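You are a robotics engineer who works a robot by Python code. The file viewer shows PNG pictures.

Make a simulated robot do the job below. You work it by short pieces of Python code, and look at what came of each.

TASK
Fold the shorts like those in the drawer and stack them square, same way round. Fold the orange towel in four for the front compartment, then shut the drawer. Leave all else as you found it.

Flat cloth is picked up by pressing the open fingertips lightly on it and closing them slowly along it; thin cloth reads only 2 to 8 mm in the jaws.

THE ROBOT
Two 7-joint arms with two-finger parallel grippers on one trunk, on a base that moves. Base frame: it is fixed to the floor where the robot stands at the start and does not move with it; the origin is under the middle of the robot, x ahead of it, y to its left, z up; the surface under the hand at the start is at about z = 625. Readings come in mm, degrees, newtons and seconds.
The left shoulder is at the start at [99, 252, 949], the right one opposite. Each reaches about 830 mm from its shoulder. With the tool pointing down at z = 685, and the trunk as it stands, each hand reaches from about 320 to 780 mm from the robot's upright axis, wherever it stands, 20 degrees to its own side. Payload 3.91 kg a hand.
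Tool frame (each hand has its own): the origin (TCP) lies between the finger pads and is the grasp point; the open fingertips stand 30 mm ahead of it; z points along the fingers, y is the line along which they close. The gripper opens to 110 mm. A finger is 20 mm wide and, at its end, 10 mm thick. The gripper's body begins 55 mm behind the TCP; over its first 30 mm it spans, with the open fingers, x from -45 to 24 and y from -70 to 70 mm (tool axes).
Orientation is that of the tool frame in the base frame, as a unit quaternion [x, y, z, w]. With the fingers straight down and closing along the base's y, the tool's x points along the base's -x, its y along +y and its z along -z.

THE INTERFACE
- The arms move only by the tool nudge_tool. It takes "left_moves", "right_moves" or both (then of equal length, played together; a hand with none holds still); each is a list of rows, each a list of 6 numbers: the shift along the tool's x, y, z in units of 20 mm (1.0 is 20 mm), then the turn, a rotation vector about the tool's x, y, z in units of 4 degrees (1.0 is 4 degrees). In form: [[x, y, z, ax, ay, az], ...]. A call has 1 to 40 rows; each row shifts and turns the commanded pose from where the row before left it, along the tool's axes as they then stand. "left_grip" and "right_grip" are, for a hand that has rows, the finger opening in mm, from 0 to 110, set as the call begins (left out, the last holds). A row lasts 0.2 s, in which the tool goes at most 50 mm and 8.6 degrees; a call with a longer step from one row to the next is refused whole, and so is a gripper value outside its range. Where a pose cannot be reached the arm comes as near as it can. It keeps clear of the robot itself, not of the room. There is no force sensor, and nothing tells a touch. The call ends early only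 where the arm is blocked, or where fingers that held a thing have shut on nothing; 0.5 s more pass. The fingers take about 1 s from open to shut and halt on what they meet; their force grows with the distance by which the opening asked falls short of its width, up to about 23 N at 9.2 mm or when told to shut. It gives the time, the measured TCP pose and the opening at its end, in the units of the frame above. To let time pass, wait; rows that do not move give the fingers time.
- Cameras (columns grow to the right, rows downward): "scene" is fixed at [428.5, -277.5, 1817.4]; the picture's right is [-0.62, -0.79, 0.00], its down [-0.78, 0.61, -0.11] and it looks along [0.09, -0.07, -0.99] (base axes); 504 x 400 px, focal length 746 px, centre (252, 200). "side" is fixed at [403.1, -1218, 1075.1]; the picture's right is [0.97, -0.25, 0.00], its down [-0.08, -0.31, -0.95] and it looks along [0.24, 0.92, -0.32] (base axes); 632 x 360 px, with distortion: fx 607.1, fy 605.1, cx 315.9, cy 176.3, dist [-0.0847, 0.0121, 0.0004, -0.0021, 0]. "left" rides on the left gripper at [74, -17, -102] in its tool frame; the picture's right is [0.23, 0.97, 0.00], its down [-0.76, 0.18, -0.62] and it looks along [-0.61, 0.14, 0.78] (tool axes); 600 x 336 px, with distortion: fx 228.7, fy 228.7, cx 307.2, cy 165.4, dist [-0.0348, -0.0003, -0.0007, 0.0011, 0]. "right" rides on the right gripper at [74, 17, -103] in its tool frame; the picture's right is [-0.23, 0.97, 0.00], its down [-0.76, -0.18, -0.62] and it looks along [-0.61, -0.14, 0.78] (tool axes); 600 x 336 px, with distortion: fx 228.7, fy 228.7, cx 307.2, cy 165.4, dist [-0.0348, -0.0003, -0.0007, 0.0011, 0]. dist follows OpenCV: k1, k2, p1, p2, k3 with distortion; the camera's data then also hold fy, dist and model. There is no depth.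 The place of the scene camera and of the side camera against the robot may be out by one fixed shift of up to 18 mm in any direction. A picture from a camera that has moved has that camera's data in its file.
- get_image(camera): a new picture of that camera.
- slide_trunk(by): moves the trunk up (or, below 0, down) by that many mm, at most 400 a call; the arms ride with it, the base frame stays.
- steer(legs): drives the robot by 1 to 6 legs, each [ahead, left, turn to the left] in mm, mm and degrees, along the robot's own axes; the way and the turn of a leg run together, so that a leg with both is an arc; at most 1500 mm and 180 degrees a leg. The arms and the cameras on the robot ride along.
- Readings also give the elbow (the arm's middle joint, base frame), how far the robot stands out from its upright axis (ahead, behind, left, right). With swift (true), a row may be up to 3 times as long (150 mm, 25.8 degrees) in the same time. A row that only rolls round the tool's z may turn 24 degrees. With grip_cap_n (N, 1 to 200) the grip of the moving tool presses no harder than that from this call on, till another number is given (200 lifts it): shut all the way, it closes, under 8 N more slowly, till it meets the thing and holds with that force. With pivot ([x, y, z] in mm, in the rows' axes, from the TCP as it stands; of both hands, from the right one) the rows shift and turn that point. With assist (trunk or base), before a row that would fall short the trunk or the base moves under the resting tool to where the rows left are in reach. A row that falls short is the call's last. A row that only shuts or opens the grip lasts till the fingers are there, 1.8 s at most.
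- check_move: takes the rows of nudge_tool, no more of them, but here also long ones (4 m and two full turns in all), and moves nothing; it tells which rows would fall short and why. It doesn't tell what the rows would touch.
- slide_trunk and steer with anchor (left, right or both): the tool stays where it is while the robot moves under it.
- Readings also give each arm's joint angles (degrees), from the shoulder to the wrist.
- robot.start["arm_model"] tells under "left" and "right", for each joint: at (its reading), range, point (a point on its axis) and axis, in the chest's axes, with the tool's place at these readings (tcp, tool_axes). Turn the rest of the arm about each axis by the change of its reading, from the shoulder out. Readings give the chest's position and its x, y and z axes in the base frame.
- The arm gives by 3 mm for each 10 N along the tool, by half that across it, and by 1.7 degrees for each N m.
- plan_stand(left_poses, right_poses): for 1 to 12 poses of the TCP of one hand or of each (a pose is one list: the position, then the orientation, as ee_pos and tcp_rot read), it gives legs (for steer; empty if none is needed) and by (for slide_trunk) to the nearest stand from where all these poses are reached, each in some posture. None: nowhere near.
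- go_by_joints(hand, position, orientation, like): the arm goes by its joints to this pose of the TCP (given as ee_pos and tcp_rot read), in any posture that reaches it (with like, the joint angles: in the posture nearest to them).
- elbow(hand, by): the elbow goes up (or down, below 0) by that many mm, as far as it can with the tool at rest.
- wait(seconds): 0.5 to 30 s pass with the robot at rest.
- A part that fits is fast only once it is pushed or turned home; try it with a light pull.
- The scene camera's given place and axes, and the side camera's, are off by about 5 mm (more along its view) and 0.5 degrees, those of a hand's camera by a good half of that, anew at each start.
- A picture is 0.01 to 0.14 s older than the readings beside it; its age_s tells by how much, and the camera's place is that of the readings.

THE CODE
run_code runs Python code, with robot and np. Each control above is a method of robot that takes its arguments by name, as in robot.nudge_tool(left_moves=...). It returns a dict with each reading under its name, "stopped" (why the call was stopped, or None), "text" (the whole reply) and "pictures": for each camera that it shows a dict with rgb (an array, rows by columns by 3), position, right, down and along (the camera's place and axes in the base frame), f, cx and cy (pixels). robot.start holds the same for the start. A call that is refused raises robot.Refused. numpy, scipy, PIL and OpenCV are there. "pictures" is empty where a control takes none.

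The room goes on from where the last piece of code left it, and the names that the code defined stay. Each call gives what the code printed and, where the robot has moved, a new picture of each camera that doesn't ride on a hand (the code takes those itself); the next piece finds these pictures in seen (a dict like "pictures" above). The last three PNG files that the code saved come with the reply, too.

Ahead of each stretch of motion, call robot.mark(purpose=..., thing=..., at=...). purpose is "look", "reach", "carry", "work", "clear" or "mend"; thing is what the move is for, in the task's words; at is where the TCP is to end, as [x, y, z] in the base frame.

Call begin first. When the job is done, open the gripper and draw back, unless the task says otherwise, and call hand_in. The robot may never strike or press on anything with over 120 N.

Request:
begin()

```text
The code runs in /workdir/runs/start0.
time: 0.0
left_ee_pos: [428.8, -33.3, 825.2]
left_tcp_rot: [0.0, 1.0, 0.002, -0.001]
left_grip_width: 110.0
left_joint angles: [135.1, 8.9, -85.2, 104.1, 97.9, -94.2, 95.8]
left_elbow: [429.9, 273.9, 989.2]
right_ee_pos: [403.0, -435.5, 894.2]
right_tcp_rot: [-0.003, 1.0, -0.002, 0.002]
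right_grip_width: 110.0
right_joint angles: [41.0, 108.6, 10.5, 118.5, -67.7, 92.1, -150.0]
right_elbow: [124.0, -566.0, 1061.0]
trunk travel left (down, up): [-208.0, 307.0]
robot x, y, heading: [-0.6, -0.9, 0.0]
stands out: [500.0, 320.0, 330.0, 640.0]
chest position: [83.5, 0.0, 961.2]
chest axes: [[0.7823, 0.0, -0.6229], [0.0, 1.0, 0.0], [0.6229, 0.0, 0.7823]]
at 0 s; pictures: scene, side
```

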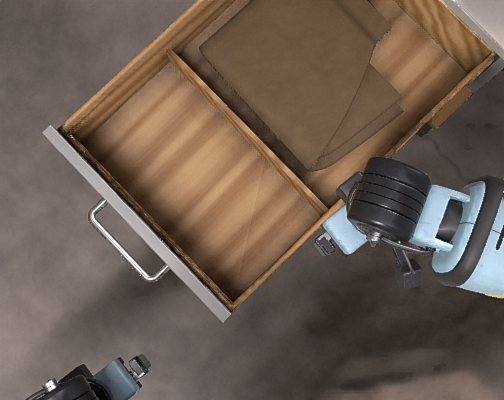

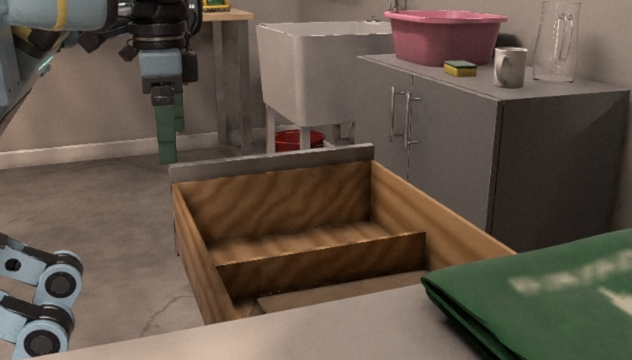

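```python
from PIL import Image
import json
print(robot.start.keys())
print(robot.start['text'] if 'text' in robot.start else '')
print(robot.start['arm_model'])
def snap(c,name=None,scale=2):
    r=robot.get_image(camera=c)
    p=r['pictures'][c]
    im=Image.fromarray(p['rgb'])
    im=im.resize((im.width*scale,im.height*scale),Image.LANCZOS)
    im.save(name or c+'.png')
    return p
P={}
for c in ['scene','side','left','right']:
    P[c]=snap(c)
    print(c,{k:v for k,v in P[c].items() if k!='rgb'})
```

```text
dict_keys(['stopped', 'text', 'time', 'left_ee_pos', 'left_tcp_rot', 'left_grip_width', 'left_joint angles', 'left_elbow', 'right_ee_pos', 'right_tcp_rot', 'right_grip_width', 'right_joint angles', 'right_elbow', 'trunk travel left (down, up)', 'robot x, y, heading', 'stands out', 'chest position', 'chest axes', 'pictures', 'arm_model'])
time: 0.0
left_ee_pos: [428.8, -33.3, 825.2]
left_tcp_rot: [0.0, 1.0, 0.002, -0.001]
left_grip_width: 110.0
left_joint angles: [135.1, 8.9, -85.2, 104.1, 97.9, -94.2, 95.8]
left_elbow: [429.9, 273.9, 989.2]
right_ee_pos: [403.0, -435.5, 894.2]
right_tcp_rot: [-0.003, 1.0, -0.002, 0.002]
right_grip_width: 110.0
right_joint angles: [41.0, 108.6, 10.5, 118.5, -67.7, 92.1, -150.0]
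right_elbow: [124.0, -566.0, 1061.0]
trunk travel left (down, up): [-208.0, 307.0]
robot x, y, heading: [-0.6, -0.9, 0.0]
stands out: [500.0, 320.0, 330.0, 640.0]
chest position: [83.5, 0.0, 961.2]
chest axes: [[0.7823, 0.0, -0.6229], [0.0, 1.0, 0.0], [0.6229, 0.0, 0.7823]]
{'left': {'at': [135.11, 8.88, -85.21, 104.07, 97.85, -94.16, 95.78], 'range': [[-66.0, 170.0], [-23.0, 147.0], [-147.0, 147.0], [2.0, 144.0], [-164.0, 164.0], [-115.0, 115.0], [-172.0, 172.0]], 'point': [[20.0, 182.0, 0.0], [20.0, 252.0, 0.0], [89.6, 267.4, 69.9], [253.6, 273.9, 238.0], [262.3, 173.6, 258.8], [236.9, -33.8, 257.3], [271.0, -33.6, 214.2]], 'axis': [[0.0, -1.0, 0.0], [-0.7084, 0.0, 0.7058], [-0.6973, -0.1544, -0.6999], [0.715, -0.0825, -0.6942], [0.1216, 0.9926, 0.0073], [-0.7797, 0.1001, -0.6181], [-0.6215, -0.0027, 0.7834]], 'slides': [False, False, False, False, False, False, False], 'tcp': [354.9, -33.2, 108.5], 'tool_axes': [[-0.7834, -0.0006, -0.6215], [-0.0021, 1.0, 0.0017], [0.6215, 0.0027, -0.7834]]}, 'right': {'at': [41.05, 108.58, 10.54, 118.52, -67.7, 92.08, -150.0], 'range': [[-66.0, 170.0], [-23.0, 147.0], [-147.0, 147.0], [2.0, 144.0], [-164.0, 164.0], [-115.0, 115.0], [-172.0, 172.0]], 'point': [[20.0, -182.0, 0.0], [20.0, -252.0, 0.0], [-0.9, -346.6, 24.0], [-30.8, -565.7, 103.3], [36.7, -540.3, 176.5], [172.7, -435.1, 295.0], [207.2, -435.2, 252.1]], 'axis': [[0.0, -1.0, 0.0], [-0.7542, 0.0, -0.6567], [-0.2093, -0.9479, 0.2403], [-0.75, 0.3133, 0.5826], [0.6513, 0.5039, 0.5674], [-0.3917, 0.8636, -0.3173], [0.6259, -0.0026, -0.7799]], 'slides': [False, False, False, False, False, False, False], 'tcp': [291.6, -435.6, 146.9], 'tool_axes': [[-0.7799, -0.0047, -0.6259], [-0.0021, 1.0, -0.005], [0.6259, -0.0026, -0.7799]]}}
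scene {'position': array([ 428.5, -277.5, 1817.4]), 'right': array([-0.6184, -0.7859,  0.    ]), 'down': array([-0.7807,  0.6143, -0.1149]), 'along': array([ 0.0903, -0.071 , -0.9934]), 'f': 746.4, 'cx': 252.0, 'cy': 200.0, 'age_s': 0.039}
side {'position': array([  403.1, -1218. ,  1075.1]), 'right': array([ 0.9675, -0.2528,  0.    ]), 'down': array([-0.0815, -0.3118, -0.9467]), 'along': array([ 0.2393,  0.9159, -0.3222]), 'f': 607.1, 'cx': 315.9, 'cy': 176.3, 'fy': 605.1, 'dist': array([-0.0847,  0.0121,  0.0004, -0.0021,  0.    ]), 'model': 'radial', 'age_s': 0.047}
left {'position': array([355.5, -50.7, 927. ]), 'right': array([-0.2291,  0.9734,  0.0021]), 'down': array([0.7613, 0.1778, 0.6235]), 'along': array([ 0.6066,  0.1445, -0.7818]), 'f': 228.7, 'cx': 307.2, 'cy': 165.4, 'fy': 228.7, 'dist': array([-0.0348, -0.0003, -0.0007,  0.0011,  0.    ]), 'model': 'radial', 'age_s': 0.024}
right {'position': array([ 329.2, -418.9,  996.5]), 'right': array([ 0.2214,  0.9752, -0.0017]), 'down': array([ 0.759 , -0.1712,  0.6281]), 'along': array([ 0.6122, -0.1404, -0.7781]), 'f': 228.7, 'cx': 307.2, 'cy': 165.4, 'fy': 228.7, 'dist': array([-0.0348, -0.0003, -0.0007,  0.0011,  0.    ]), 'model': 'radial', 'age_s': 0.03}
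at 0 s; pictures: side.png, left.png, right.png
```

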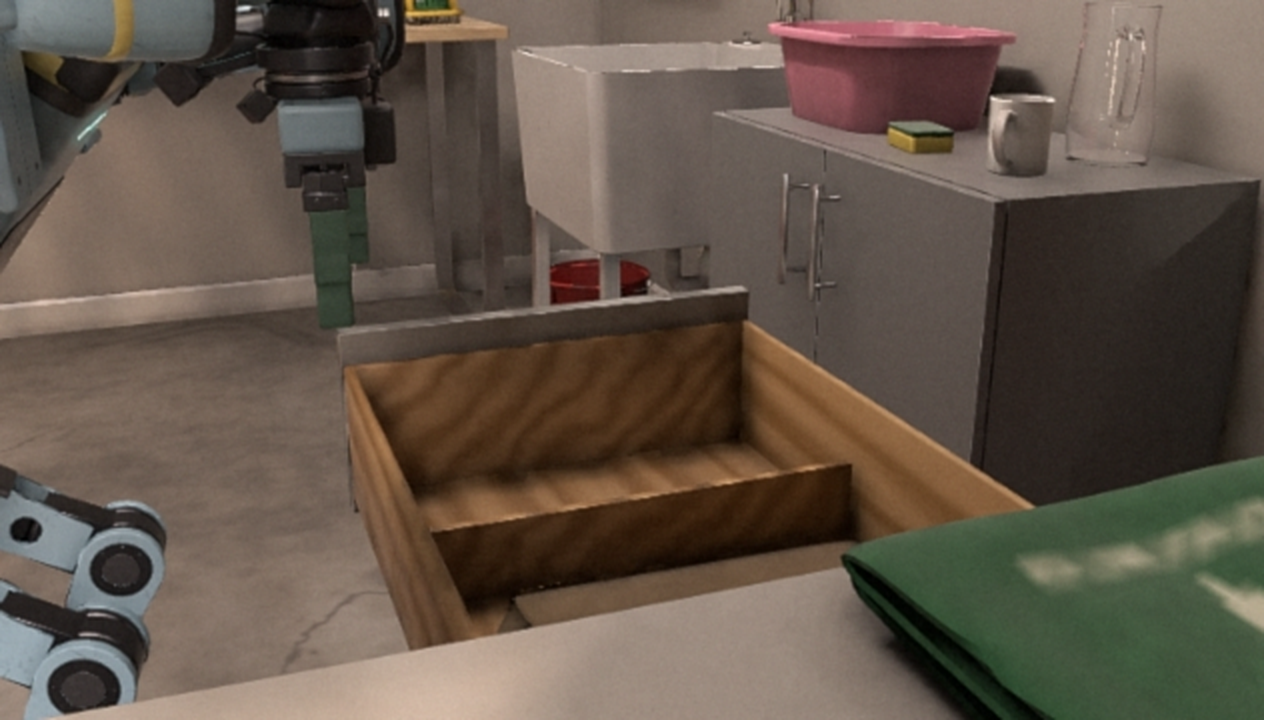

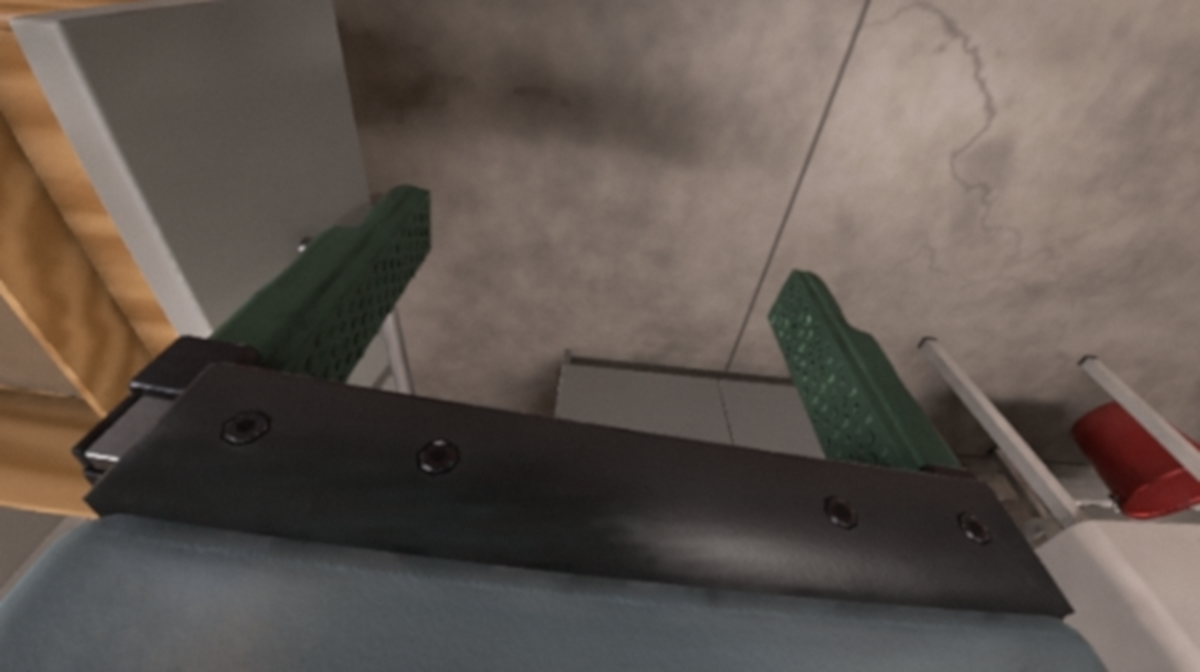

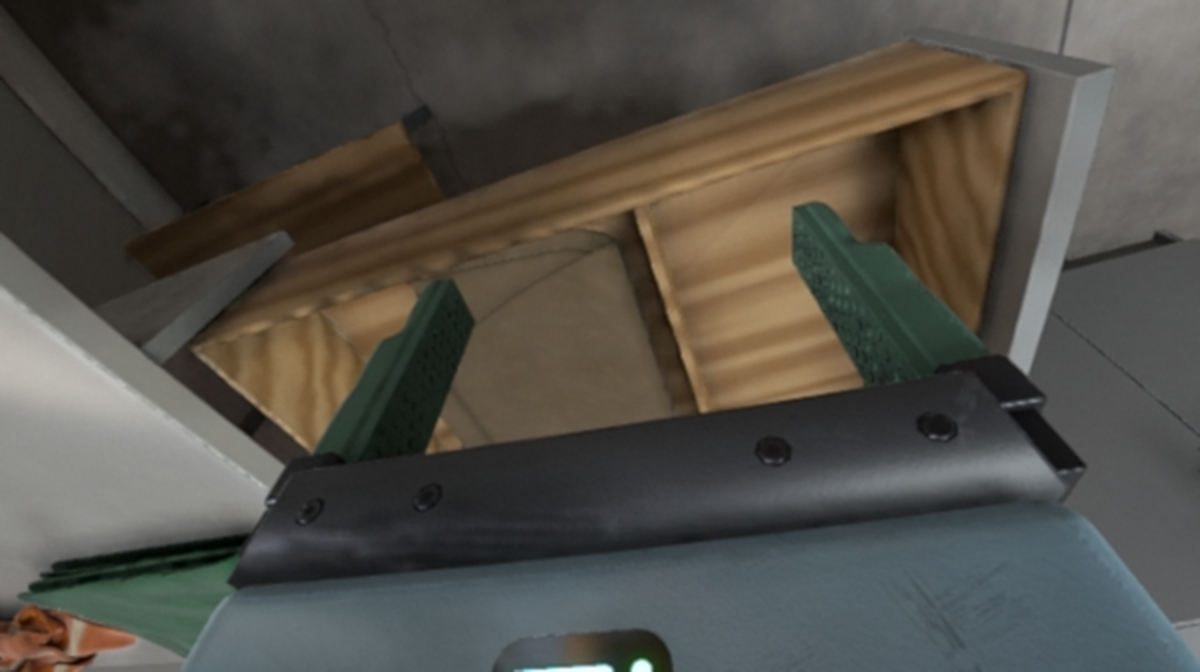

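```python
import cv2
def crop(p,box,scale,name,gain=1.0):
    im=Image.fromarray(np.clip(p['rgb'].astype(float)*gain,0,255).astype(np.uint8)).crop(box)
    im=im.resize((int(im.width*scale),int(im.height*scale)),Image.BICUBIC); im.save(name)
crop(P['scene'],(0,0,504,400),3,'a.png',1.4)
crop(P['scene'],(170,0,440,200),5,'b.png',1.8)
crop(P['right'],(0,200,200,336),6,'c.png',1.2)
```

```text
at 0 s; pictures: a.png, b.png, c.png
```

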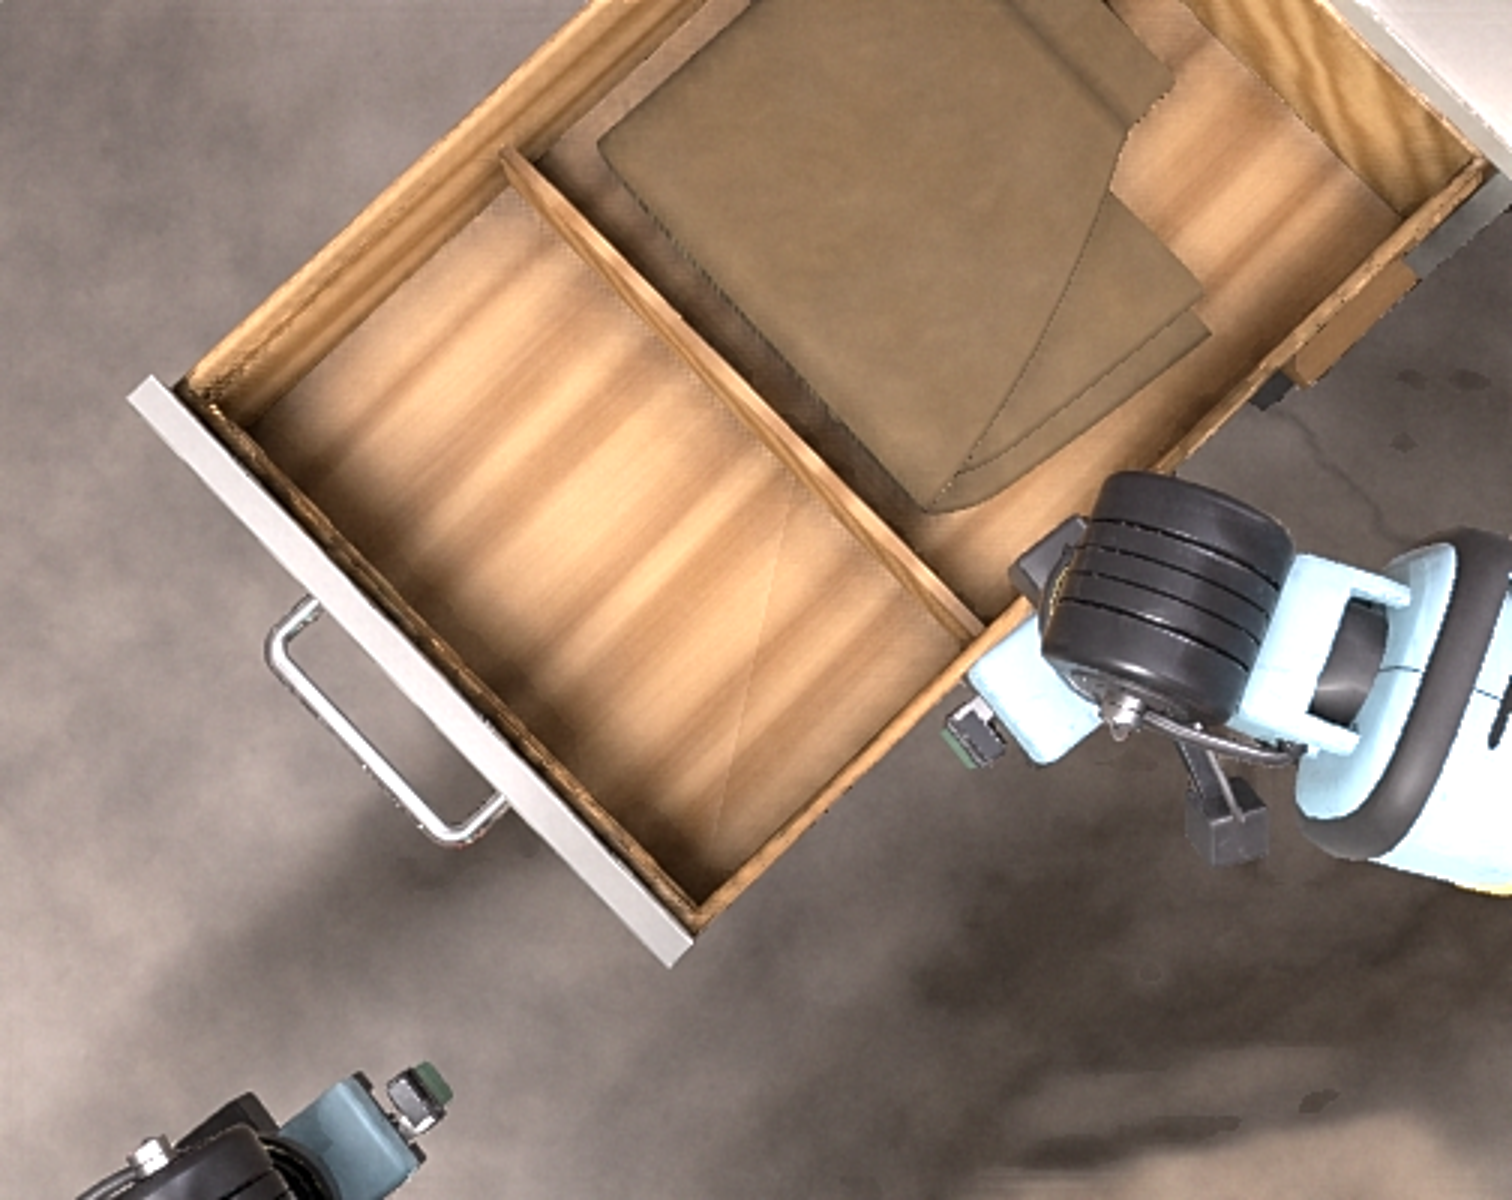

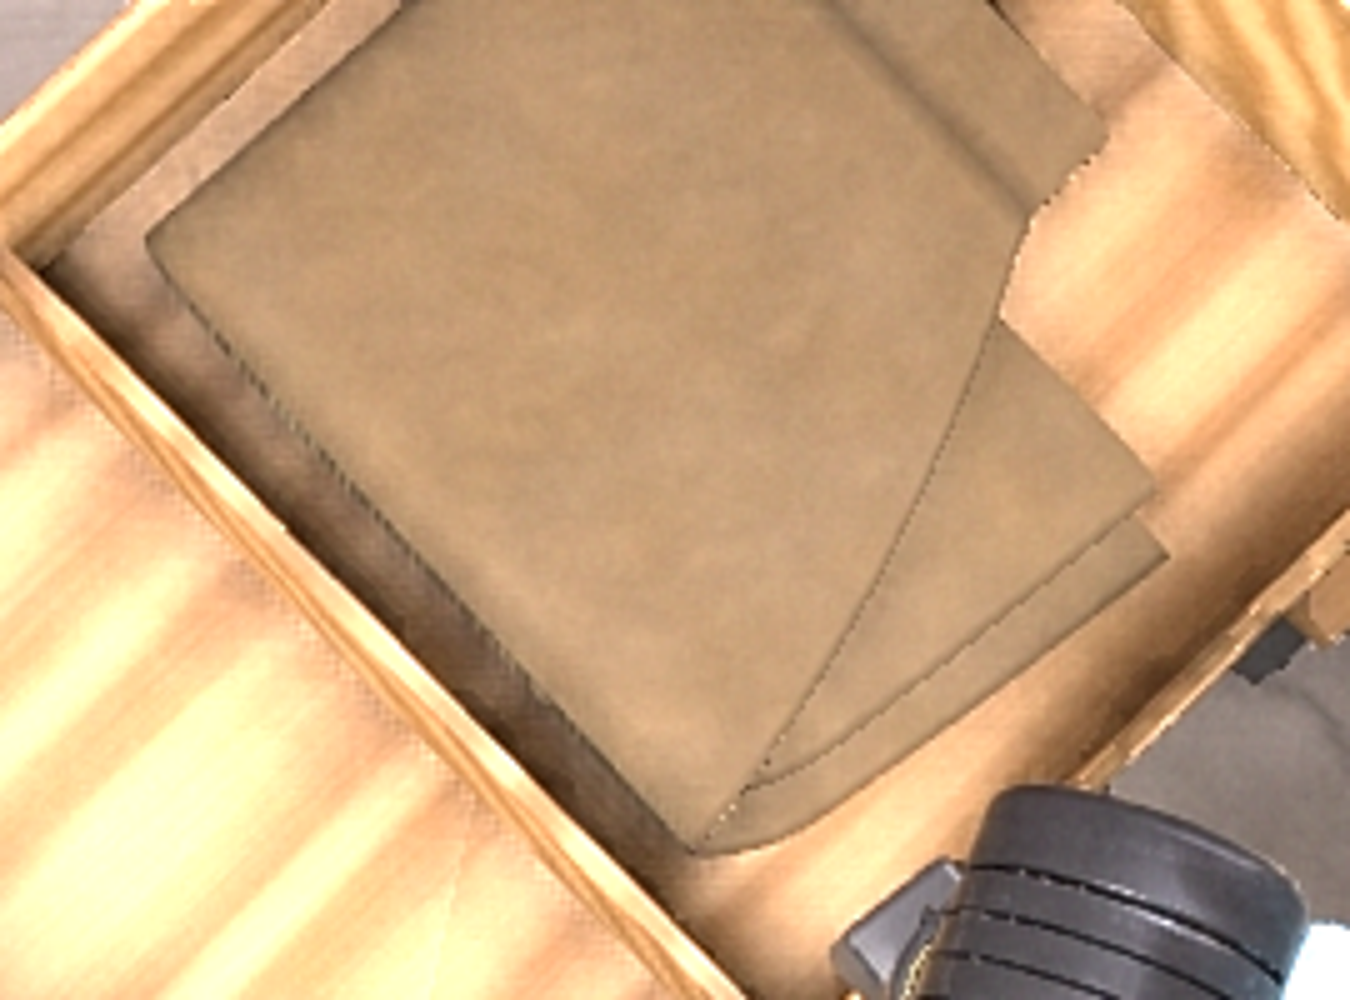

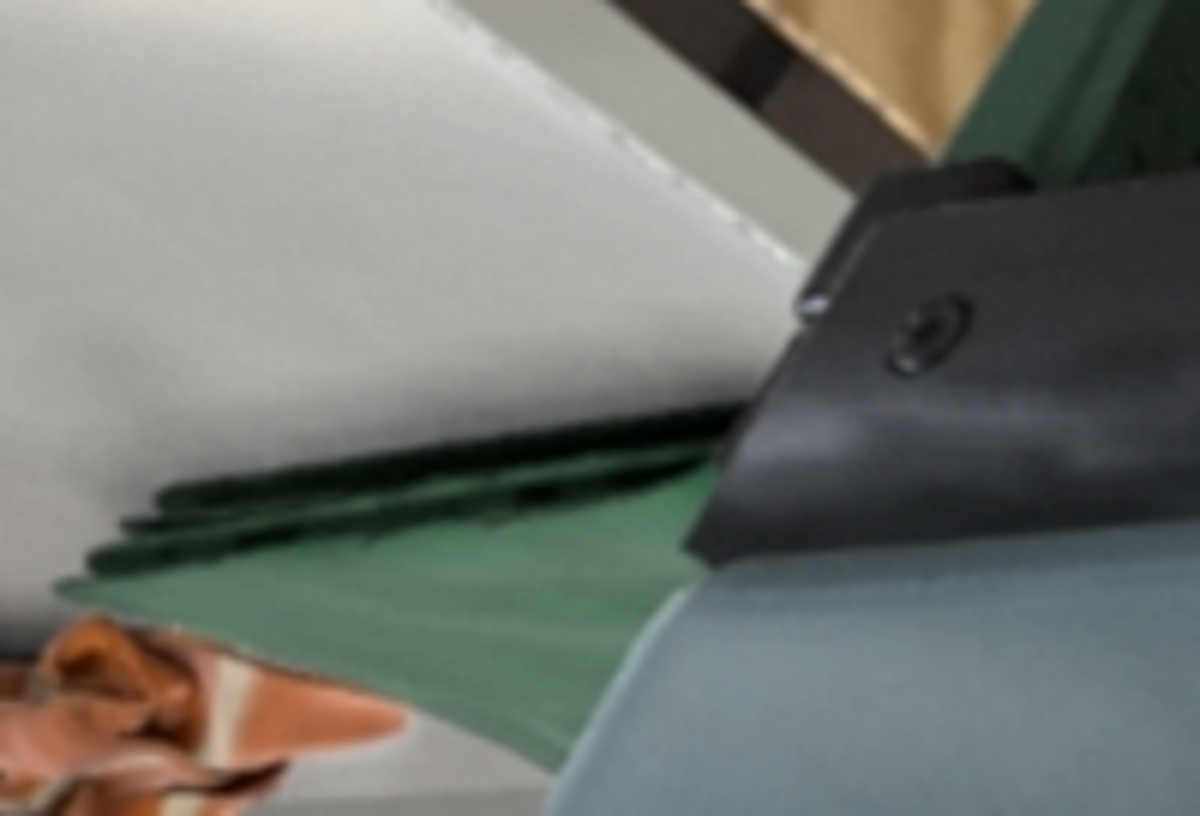

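```python
from scipy.spatial.transform import Rotation as Rot
np.set_printoptions(precision=1,suppress=True,linewidth=150)
def Kof(p):
    return np.array([[p['f'],0,p['cx']],[0,p.get('fy',p['f']),p['cy']],[0,0,1.]]), np.array(p.get('dist',np.zeros(5)),float)
def Rof(p):
    R=np.array([p['right'],p['down'],p['along']],float)
    u,s,vt=np.linalg.svd(R); return u@vt
def ray(p,u,v):
    K,d=Kof(p)
    n=cv2.undistortPointsIter(np.array([[[u,v]]],float),K,d,None,None,(3,100,1e-10))[0,0]
    r=Rof(p).T@np.array([n[0],n[1],1.]); return np.array(p['position'],float), r/np.linalg.norm(r)
def onz(p,u,v,z):
    o,r=ray(p,u,v); return o+r*(z-o[2])/r[2]
def proj(p,X):
    X=np.atleast_2d(np.array(X,float)); K,d=Kof(p)
    Xc=(X-np.array(p['position']))@Rof(p).T
    uv,_=cv2.projectPoints(Xc,np.zeros(3),np.zeros(3),K,d); return uv[:,0,:]
def tri(obs):
    A=np.zeros((3,3));b=np.zeros(3);rs=[]
    for p,u,v in obs:
        o,r=ray(p,u,v);M=np.eye(3)-np.outer(r,r);A+=M;b+=M@o;rs.append((o,M))
    X=np.linalg.solve(A,b); return X,[round(float(np.linalg.norm(M@(X-o))),1) for o,M in rs]
S,D,L,R_=P['scene'],P['side'],P['left'],P['right']
print('front panel near top outer',tri([(S,671/3,966/3),(D,338/2,331/2),(R_,1113/2,68/2),(L,58/2,21/2)]))
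print('front panel far top',tri([(S,151/3,375/3),(D,748/2,291/2)]))
print('box near front',tri([(S,697/3,925/3),(D,345/2,367/2),(R_,1027/2,70/2)]))
print('divider far',tri([(S,505/3,150/3),(D,851/2,464/2)]))
print('divider near',tri([(S,983/3,630/3),(D,433/2,532/2),(R_,642/2,207/2)]))
print('box near back',tri([(S,1483/3,163/3),(R_,192/2,348/2)]))
print('shorts fold near',tri([(S,928/3,512/3),(D,515/2,597/2),(R_,612/2,243/2)]))
print('floor front far',tri([(S,250/3,428/3),(D,740/2,440/2)]))
print('green corner',tri([(D,843/2,556/2)]+[(R_,120,268)]))
for z in (800,825,850,875,900):
    print(z,onz(S,1350/3,0,z),onz(S,504,160/3,z),onz(D,30,358,z),onz(D,420,285,z),onz(R_,0,142,z),onz(R_,133,243,z))
```

```text
front panel near top outer (array([ 407.8, -213.8,  767.6]), [6.7, 4.3, 6.9, 7.6])
front panel far top (array([ 785.7, -191.7,  765.8]), [2.4, 2.4])
box near front (array([ 414.8, -231.4,  739.6]), [8.1, 3.8, 7.5])
divider far (array([ 799.2, -402.1,  677.9]), [1.0, 1.0])
divider near (array([ 458.8, -436.2,  682.5]), [11.4, 5.0, 10.4])
box near back (array([ 471.8, -768.8,  751.6]), [3.1, 3.1])
shorts fold near (array([ 515.9, -464. ,  633.7]), [0.7, 1.5, 1.0])
floor front far (array([ 778.1, -204.7,  620.9]), [2.8, 2.8])
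green corner (array([ 607.4, -793.2,  824.3]), [0.8, 0.8])
800 [ 571.7 -746.9  800. ] [ 465.1 -756.5  800. ] [ 290.1 -795.6  800. ] [ 621.5 -762.9  800. ] [ 377.  -778.8  800. ] [ 577.5 -759.3  800. ]
825 [ 568.1 -735.3  825. ] [ 464.2 -744.7  825. ] [ 300.4 -834.   825. ] [ 601.6 -804.3  825. ] [ 371. -733.  825.] [ 545.9 -716.   825. ]
850 [ 564.6 -723.8  850. ] [ 463.3 -733.   850. ] [ 310.6 -872.4  850. ] [ 581.8 -845.6  850. ] [ 364.9 -687.3  850. ] [ 514.3 -672.7  850. ]
875 [ 561.1 -712.3  875. ] [ 462.4 -721.2  875. ] [ 320.9 -910.8  875. ] [ 562. -887.  875.] [ 358.8 -641.5  875. ] [ 482.7 -629.4  875. ]
900 [ 557.6 -700.7  900. ] [ 461.5 -709.4  900. ] [ 331.2 -949.1  900. ] [ 542.1 -928.4  900. ] [ 352.7 -595.7  900. ] [ 451.1 -586.1  900. ]
at 0 s; pictures: none, as the robot has not moved
```

```python
from scipy.spatial.transform import Slerp
from scipy.interpolate import CubicSpline, PchipInterpolator
ST=dict(robot.start)
def upd(r):
    global ST
    for k,v in r.items():
        if k not in('pictures',): ST[k]=v
    return r
def pose(h):
    return np.array(ST[h+'_ee_pos'],float), Rot.from_quat(ST[h+'_tcp_rot'])
def ori(yaw,pitch=0,roll=0):
    # yaw: base heading of the tool's -x (camera looks that way); pitch>0 swings the fingers toward that heading; roll about heading
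    R0=Rot.from_matrix(np.array([[-1,0,0],[0,1,0],[0,0,-1]],float))
    return Rot.from_euler('z',yaw,degrees=True)*Rot.from_euler('x',roll,degrees=True)*Rot.from_euler('y',-pitch,degrees=True)*R0
def rows_from(p0,R0,ps,Rs):
    rows=[];p,R=p0,R0
    for q,Q in zip(ps,Rs):
        rows.append(list(R.inv().apply(q-p)/20)+list(np.degrees((R.inv()*Q).as_rotvec())/4)); p,R=q,Q
    return [[float(x) for x in r] for r in rows]
def dense(p0,R0,wps,smooth=True,N=400):
    ps=[p0]+[np.array(w[0],float) for w in wps]; Rs=[R0]
    for w in wps: Rs.append(w[1] if w[1] is not None else Rs[-1])
    d=[max(np.linalg.norm(ps[i+1]-ps[i])/50,np.degrees((Rs[i].inv()*Rs[i+1]).magnitude())/8.6,1e-3) for i in range(len(wps))]
    t=np.concatenate([[0],np.cumsum(d)]); tt=np.linspace(0,t[-1],N)
    if smooth and len(wps)>1: Pd=PchipInterpolator(t,np.array(ps))(tt)
    else: Pd=np.array([np.interp(tt,t,np.array(ps)[:,k]) for k in range(3)]).T
    Rd=Slerp(t,Rot.concatenate(Rs))(np.clip(tt,0,t[-1]))
    return Pd,Rd
def arclen(Pd,Rd,v,w):
    a=np.linalg.norm(np.diff(Pd,axis=0),axis=1)/v; b=np.degrees((Rd[:-1].inv()*Rd[1:]).magnitude())/w
    return np.concatenate([[0],np.cumsum(np.maximum(np.maximum(a,b),1e-9))])
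def ease(n):
    if n<=2: return np.arange(1,n+1)/n
    wv=np.ones(n); wv[0]=0.5; wv[-1]=0.45
    if n>6: wv[1]=0.85; wv[-2]=0.8
    return np.cumsum(wv)/wv.sum()
def plan(h2w,v=40,w=7.5,smooth=True,n=None,start=None):
    dd={};need=1
    for h,wps in h2w.items():
        p0,R0=(start or {}).get(h) or pose(h); Pd,Rd=dense(p0,R0,wps,smooth); s=arclen(Pd,Rd,v,w); dd[h]=(p0,R0,Pd,Rd,s)
        k=1
        while np.diff(np.concatenate([[0],ease(k)])).max()*s[-1]>1.0001: k+=1
        need=max(need,k)
    if n: need=max(need,n)
    out={}
    for h,(p0,R0,Pd,Rd,s) in dd.items():
        ss=np.clip(ease(need)*s[-1],0,s[-1])
        ps=np.array([np.interp(ss,s,Pd[:,k]) for k in range(3)]).T; Rs=Slerp(s,Rd)(ss)
        out[h+'_moves']=rows_from(p0,R0,ps,[Rs[i] for i in range(need)])
    return out
def show(r=None):
    for h in('left','right'):
        p,R=pose(h); print(h,p,'z',np.round(R.apply([0,0,1]),2).tolist(),'y',np.round(R.apply([0,1,0]),2).tolist(),'grip',ST[h+'_grip_width'],'q',ST[h+'_joint angles'],'elb',ST[h+'_elbow'])
    print('t',ST['time'],'base',ST['robot x, y, heading'],'trunk',ST['trunk travel left (down, up)'],'out',ST['stands out'],'stopped',ST['stopped'])
def chk(h2w,**k):
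    a=plan(h2w,**k); r=robot.check_move(**a); print(len(list(a.values())[0]),'rows:',r['text']); return r
def go(h2w,lg=None,rg=None,v=40,w=7.5,smooth=True,n=None,start=None,quiet=False,**kw):
    a=plan(h2w,v=v,w=w,smooth=smooth,n=n,start=start)
    if lg is not None:a['left_grip']=lg
    if rg is not None:a['right_grip']=rg
    N=len(a[list(h2w)[0]+'_moves'])
    for i in range(0,N,40):
        b={k:(x[i:i+40] if k.endswith('moves') else x) for k,x in a.items()}
        r=upd(robot.nudge_tool(**b,**kw))
        if r['stopped']: print('STOPPED',r['text']); break
    if not quiet: show()
    return r
chk({'right':[([300,-520,1200],ori(-75,20))]})
chk({'right':[([330,-560,1200],ori(-80,15))]})
print(robot.check_move.__doc__)
```

```text
12 rows: every row is in reach
13 rows: every row is in reach
None
at 0 s; pictures: scene, side
```

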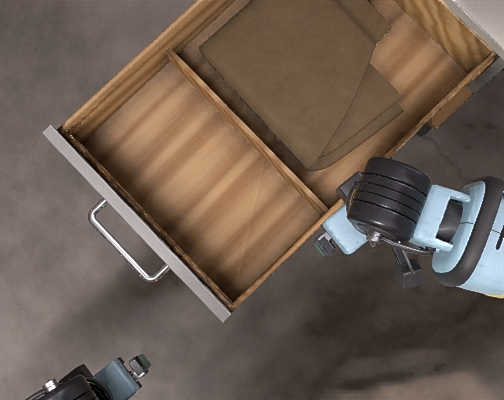

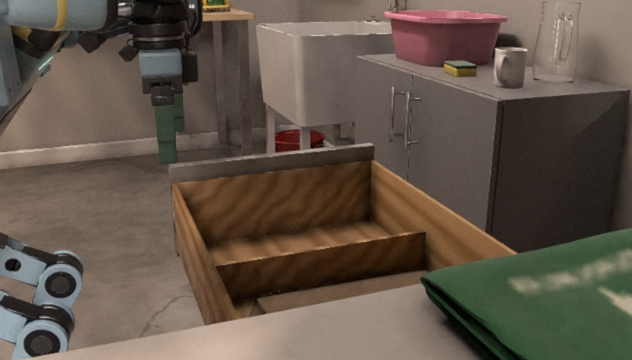

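```python
robot.mark(purpose='look',thing='shorts and orange towel on the dresser',at=[350,-560,1200])
go({'right':[([350,-560,1200],ori(-85,22))]})
R1=snap('right','a.png',2)
```

```text
left [428.8 -33.4 825.1] z [-0.0, 0.0, -1.0] y [0.0, 1.0, 0.0] grip 110.0 q [135.1, 8.9, -85.2, 104.1, 97.8, -94.1, 95.8] elb [429.9, 273.9, 989.2]
right [ 350.2 -560.1 1200.1] z [0.03, -0.37, -0.93] y [1.0, 0.08, -0.0] grip 110.0 q [48.4, 143.1, 6.8, 74.1, -62.5, 111.1, -109.1] elb [82.2, -449.1, 1218.0]
t 3.3 base [-0.6, -0.9, 0.0] trunk [-208.0, 307.0] out [500.0, 320.0, 330.0, 590.0] stopped None
at 3 s; pictures: scene, side, a.png
```

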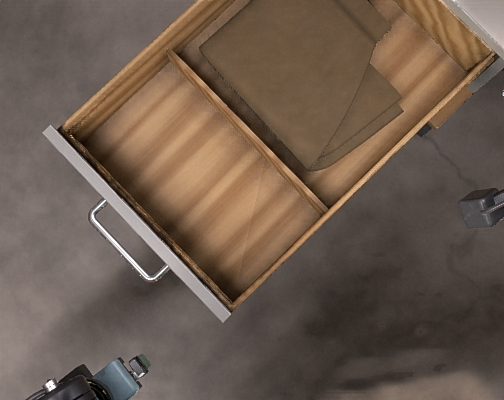

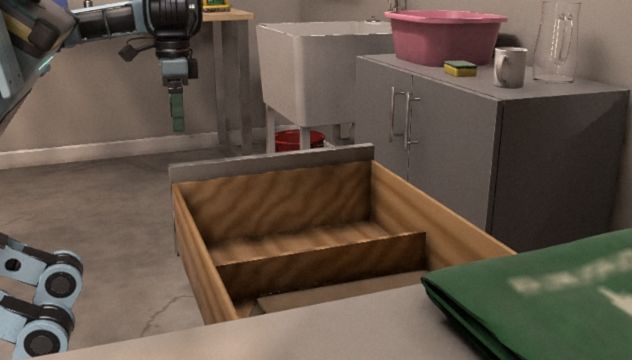

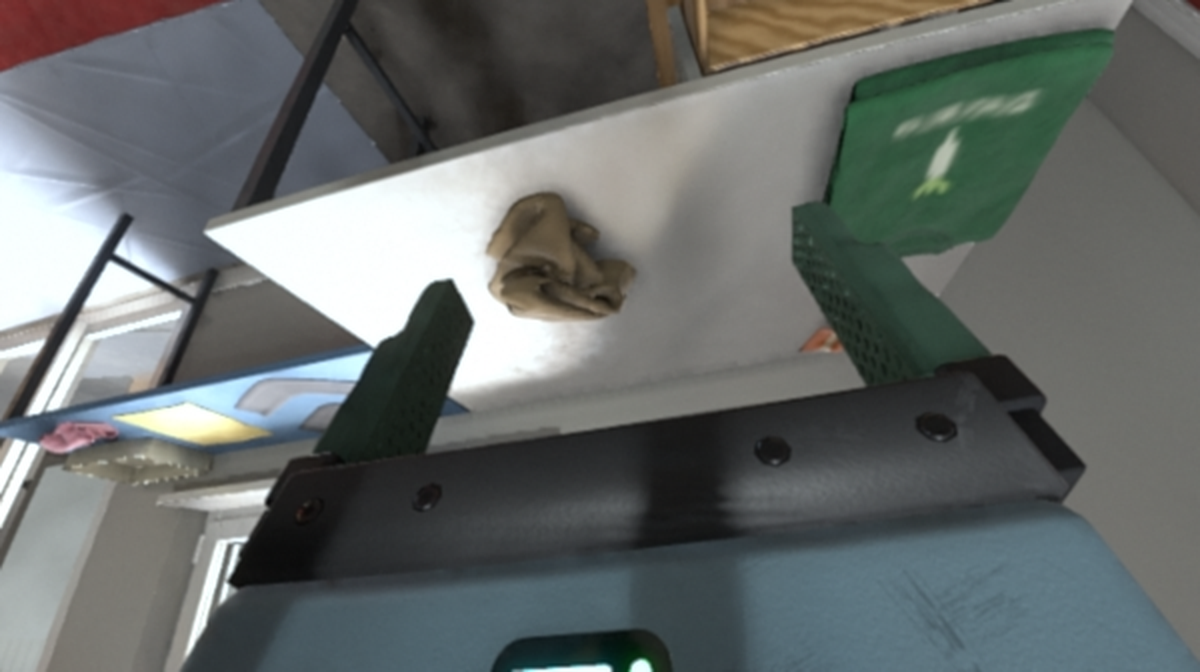

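```python
def ortho(p,z,x0,x1,y0,y1,s=1.0,gain=1.0,grid=100,name=None):
    # top view as the robot facing -y sees it: right = -x, up = -y
    W=int((x1-x0)*s);H=int((y1-y0)*s)
    xs=x1-(np.arange(W)+.5)/s; ys=y0+(np.arange(H)+.5)/s
    X,Y=np.meshgrid(xs,ys); Pw=np.stack([X.ravel(),Y.ravel(),np.full(X.size,z)],1)
    Xc=(Pw-np.array(p['position']))@Rof(p).T; K,d=Kof(p)
    x=Xc[:,0]/Xc[:,2];y=Xc[:,1]/Xc[:,2];r2=x*x+y*y;k=1+d[0]*r2+d[1]*r2*r2
    xd=x*k+2*d[2]*x*y+d[3]*(r2+2*x*x); yd=y*k+d[2]*(r2+2*y*y)+2*d[3]*x*y
    u=K[0,0]*xd+K[0,2];v=K[1,1]*yd+K[1,2]; bad=(Xc[:,2]<=1)|(r2>4.5); u[bad]=-50;v[bad]=-50
    im=cv2.remap(p['rgb'],u.reshape(H,W).astype(np.float32),v.reshape(H,W).astype(np.float32),cv2.INTER_CUBIC)
    im=np.clip(im.astype(float)*gain,0,255).astype(np.uint8)
    if grid:
        ov=im.copy()
        for gx in range(int(np.ceil(x0/grid))*grid,int(x1)+1,grid):
            c=int((x1-gx)*s); cv2.line(ov,(c,0),(c,H),(0,255,255),1)
        for gy in range(int(np.ceil(y0/grid))*grid,int(y1)+1,grid):
            c=int((gy-y0)*s); cv2.line(ov,(0,c),(W,c),(0,255,255),1)
        im=cv2.addWeighted(im,.7,ov,.3,0)
        for gx in range(int(np.ceil(x0/grid))*grid,int(x1)+1,grid):
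            cv2.putText(im,str(gx),(int((x1-gx)*s)+2,12),0,.42,(255,0,255),1,cv2.LINE_AA)
        for gy in range(int(np.ceil(y0/grid))*grid,int(y1)+1,grid):
            cv2.putText(im,str(gy),(2,int((gy-y0)*s)-2),0,.42,(255,0,255),1,cv2.LINE_AA)
    if name: Image.fromarray(im).save(name)
    return im
print('green corner',tri([(D,843/2,556/2),(R1,855/2,84/2)]))
S1=snap('scene','s.png',1)
ortho(R1,805,-900,1200,-1700,-400,.7,name='a.png')
ortho(S1,630,350,900,-850,-100,1.6,gain=1.6,grid=50,name='b.png')
crop(R1,(200,60,360,190),7,'c.png')
for z in (790,800,810,820):
    print(z,onz(R1,205/2,233/2,z),onz(R1,700/2,92/2,z),onz(R1,1000/2,14/2,z),onz(S,1350/3,0,z),onz(S,504,160/3,z),onz(D,30,358,z),onz(D,420,285,z))
```

```text
green corner (array([ 618.2, -775.7,  815.7]), [2.1, 2.1])
790 [-233.4 -850.1  790. ] [ 456.3 -774.6  790. ] [ 769.9 -737.3  790. ] [ 573.1 -751.5  790. ] [ 465.5 -761.2  790. ] [ 286.  -780.2  790. ] [ 629.4 -746.4  790. ]
800 [-221.  -841.8  800. ] [ 454.2 -767.8  800. ] [ 761.2 -731.4  800. ] [ 571.7 -746.9  800. ] [ 465.1 -756.5  800. ] [ 290.1 -795.6  800. ] [ 621.5 -762.9  800. ]
810 [-208.6 -833.5  810. ] [ 452.2 -761.1  810. ] [ 752.6 -725.4  810. ] [ 570.2 -742.3  810. ] [ 464.7 -751.8  810. ] [ 294.2 -810.9  810. ] [ 613.6 -779.5  810. ]
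820 [-196.2 -825.2  820. ] [ 450.1 -754.4  820. ] [ 744.  -719.5  820. ] [ 568.8 -737.7  820. ] [ 464.4 -747.1  820. ] [ 298.3 -826.3  820. ] [ 605.6 -796.   820. ]
at 3 s; pictures: a.png, b.png, c.png
```

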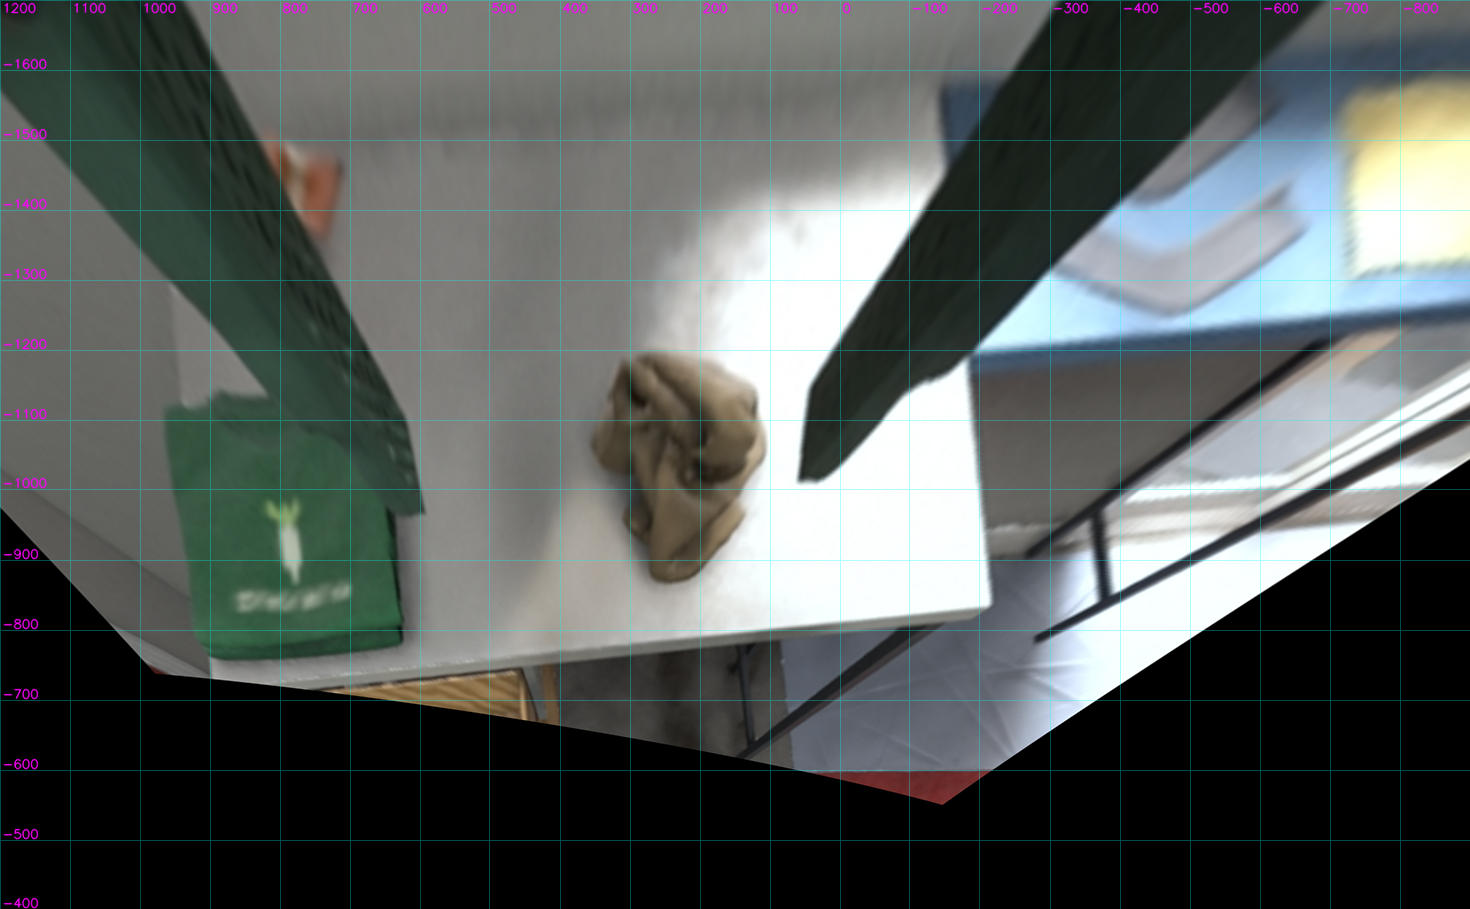

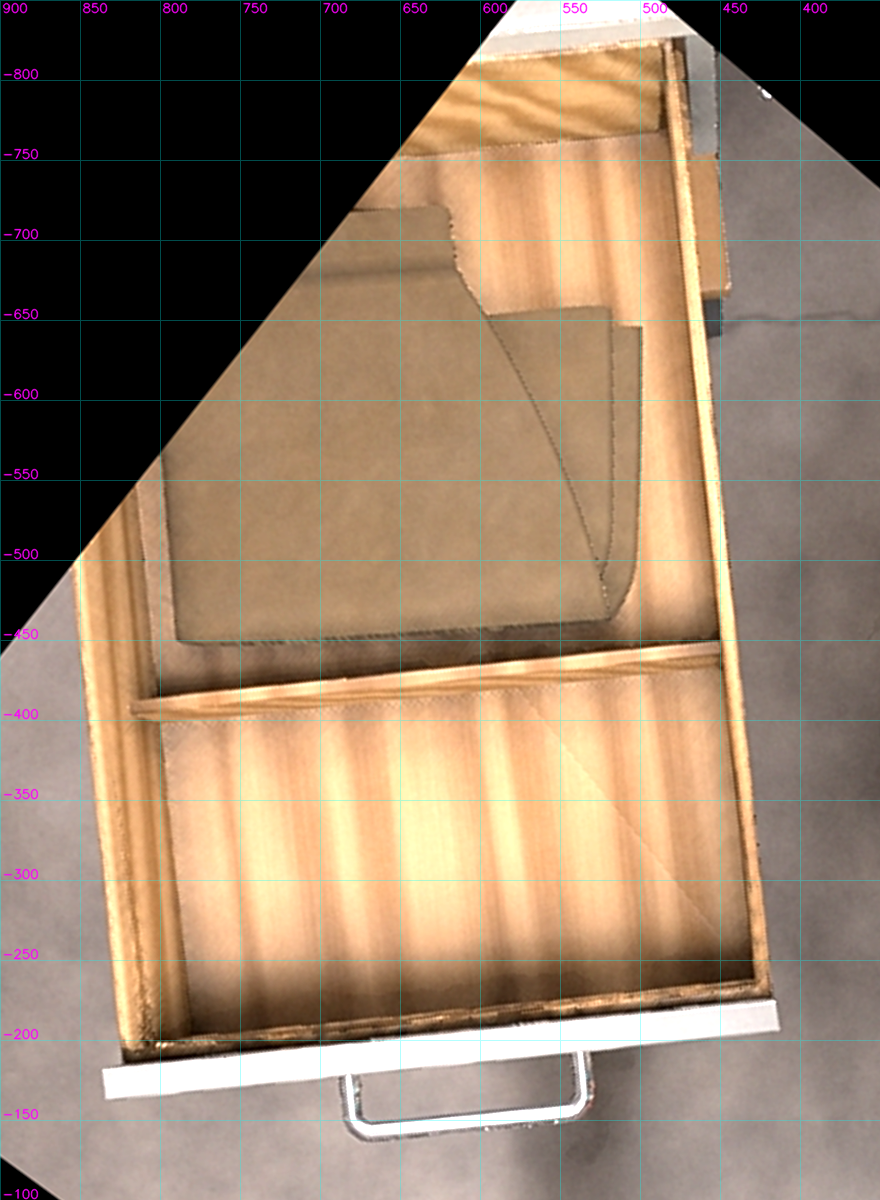

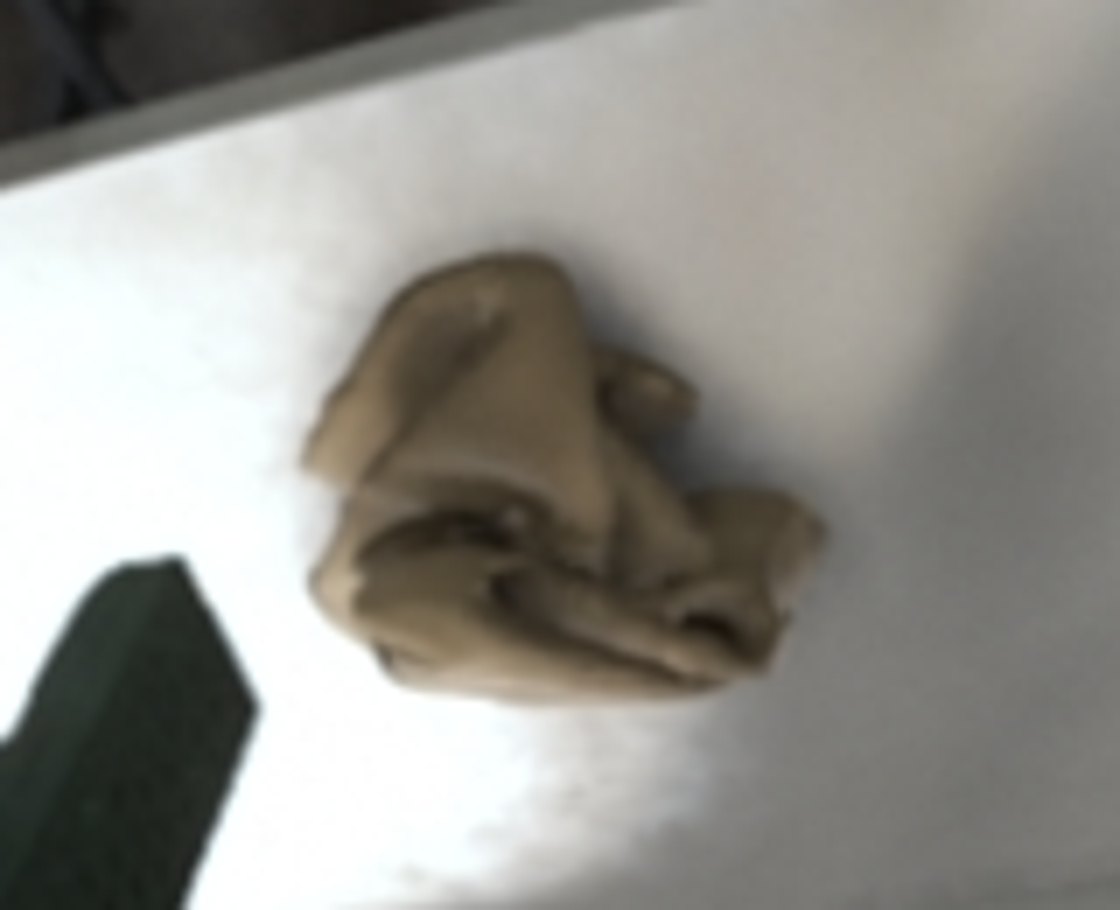

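```python
print('wood foot',tri([(S,1268/3,398/3),(R_,420/2,112/2)]))
print('wood foot top',tri([(S,1303/3,388/3),(R_,402/2,122/2)]))
print('towel tip',tri([(R_,68,319.5),(R1,399,175.5)]))
for uv in [(68,319.5),(15,303),(48,328),(0,310),(0,335)]: print(uv,onz(R_,*uv,815))
for uv in [(399,175.5),(414,163),(420,175)]: print(uv,onz(R1,*uv,815))
print('black',onz(R1,427/2,125/2,0),onz(R1,345/2,25/2,150),onz(R1,355/2,0,150),onz(R1,255/2,195/2,780))
print('back corner',onz(R1,470/2,412/2,803))
D1=snap('side','a.png',2)
for uv in [(82,283),(74,345),(0,235)]:
    o,r=ray(D1,*uv)
    for y in(-150,-100,-50): print(uv,o+r*(y-o[1])/r[1])
def pl(p,R): return [float(x) for x in list(p)+list(R.as_quat())]
r=robot.plan_stand(left_poses=[pl([750,-1390,830],ori(-65,50))]); print(r['text'])
r=robot.plan_stand(left_poses=[pl([400,-900,830],ori(-84)),pl([400,-1250,830],ori(-84,20))],right_poses=[pl([0,-930,830],ori(-84)),pl([0,-1290,830],ori(-84,20))]); print(r['text'])
crop(R1,(100,0,400,130),4,'b.png',2.0)
crop(R_,(0,0,300,200),4,'c.png',2.0)
```

```text
wood foot (array([ 459.4, -825.1,   70. ]), [4.7, 4.7])
wood foot top (array([ 448.6, -811.1,  189.8]), [2.3, 2.3])
towel tip (array([ 587.1, -923.6,  959.9]), [99.1, 99.1])
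(68, 319.5) [  843.7 -1184.9   815. ]
(15, 303) [  735.4 -1240.3   815. ]
(48, 328) [  908.6 -1341.6   815. ]
(0, 310) [  775.7 -1361.6   815. ]
(0, 335) [  992.  -1699.1   815. ]
(399, 175.5) [  704.2 -1448.    815. ]
(414, 163) [  744.6 -1341.8   815. ]
(420, 175) [  809.4 -1474.7   815. ]
black [ -208.6 -1257.8     0. ] [-201.  -893.6  150. ] [-151.4 -852.   150. ] [-125.1 -812.7  780. ]
back corner [ -147.1 -1589.3   803. ]
(82, 283) [ 233.  -150.   527.8]
(82, 283) [ 225.1 -100.   502.2]
(82, 283) [217.1 -50.  476.6]
(74, 345) [ 201.1 -150.   396.4]
(74, 345) [ 191.6 -100.   364.6]
(74, 345) [182.1 -50.  332.9]
(0, 235) [ 107.  -150.   639.3]
(0, 235) [  93.1 -100.   618.9]
(0, 235) [ 79.3 -50.  598.5]
legs: [[150.0, -750.0, 0.0], [0.0, 0.0, -90.0]]
by: 200.0
legs: [[150.0, -750.0, 0.0], [0.0, 0.0, -90.0]]
by: 300.0
at 3 s; pictures: scene, side, a.png, b.png, c.png
```

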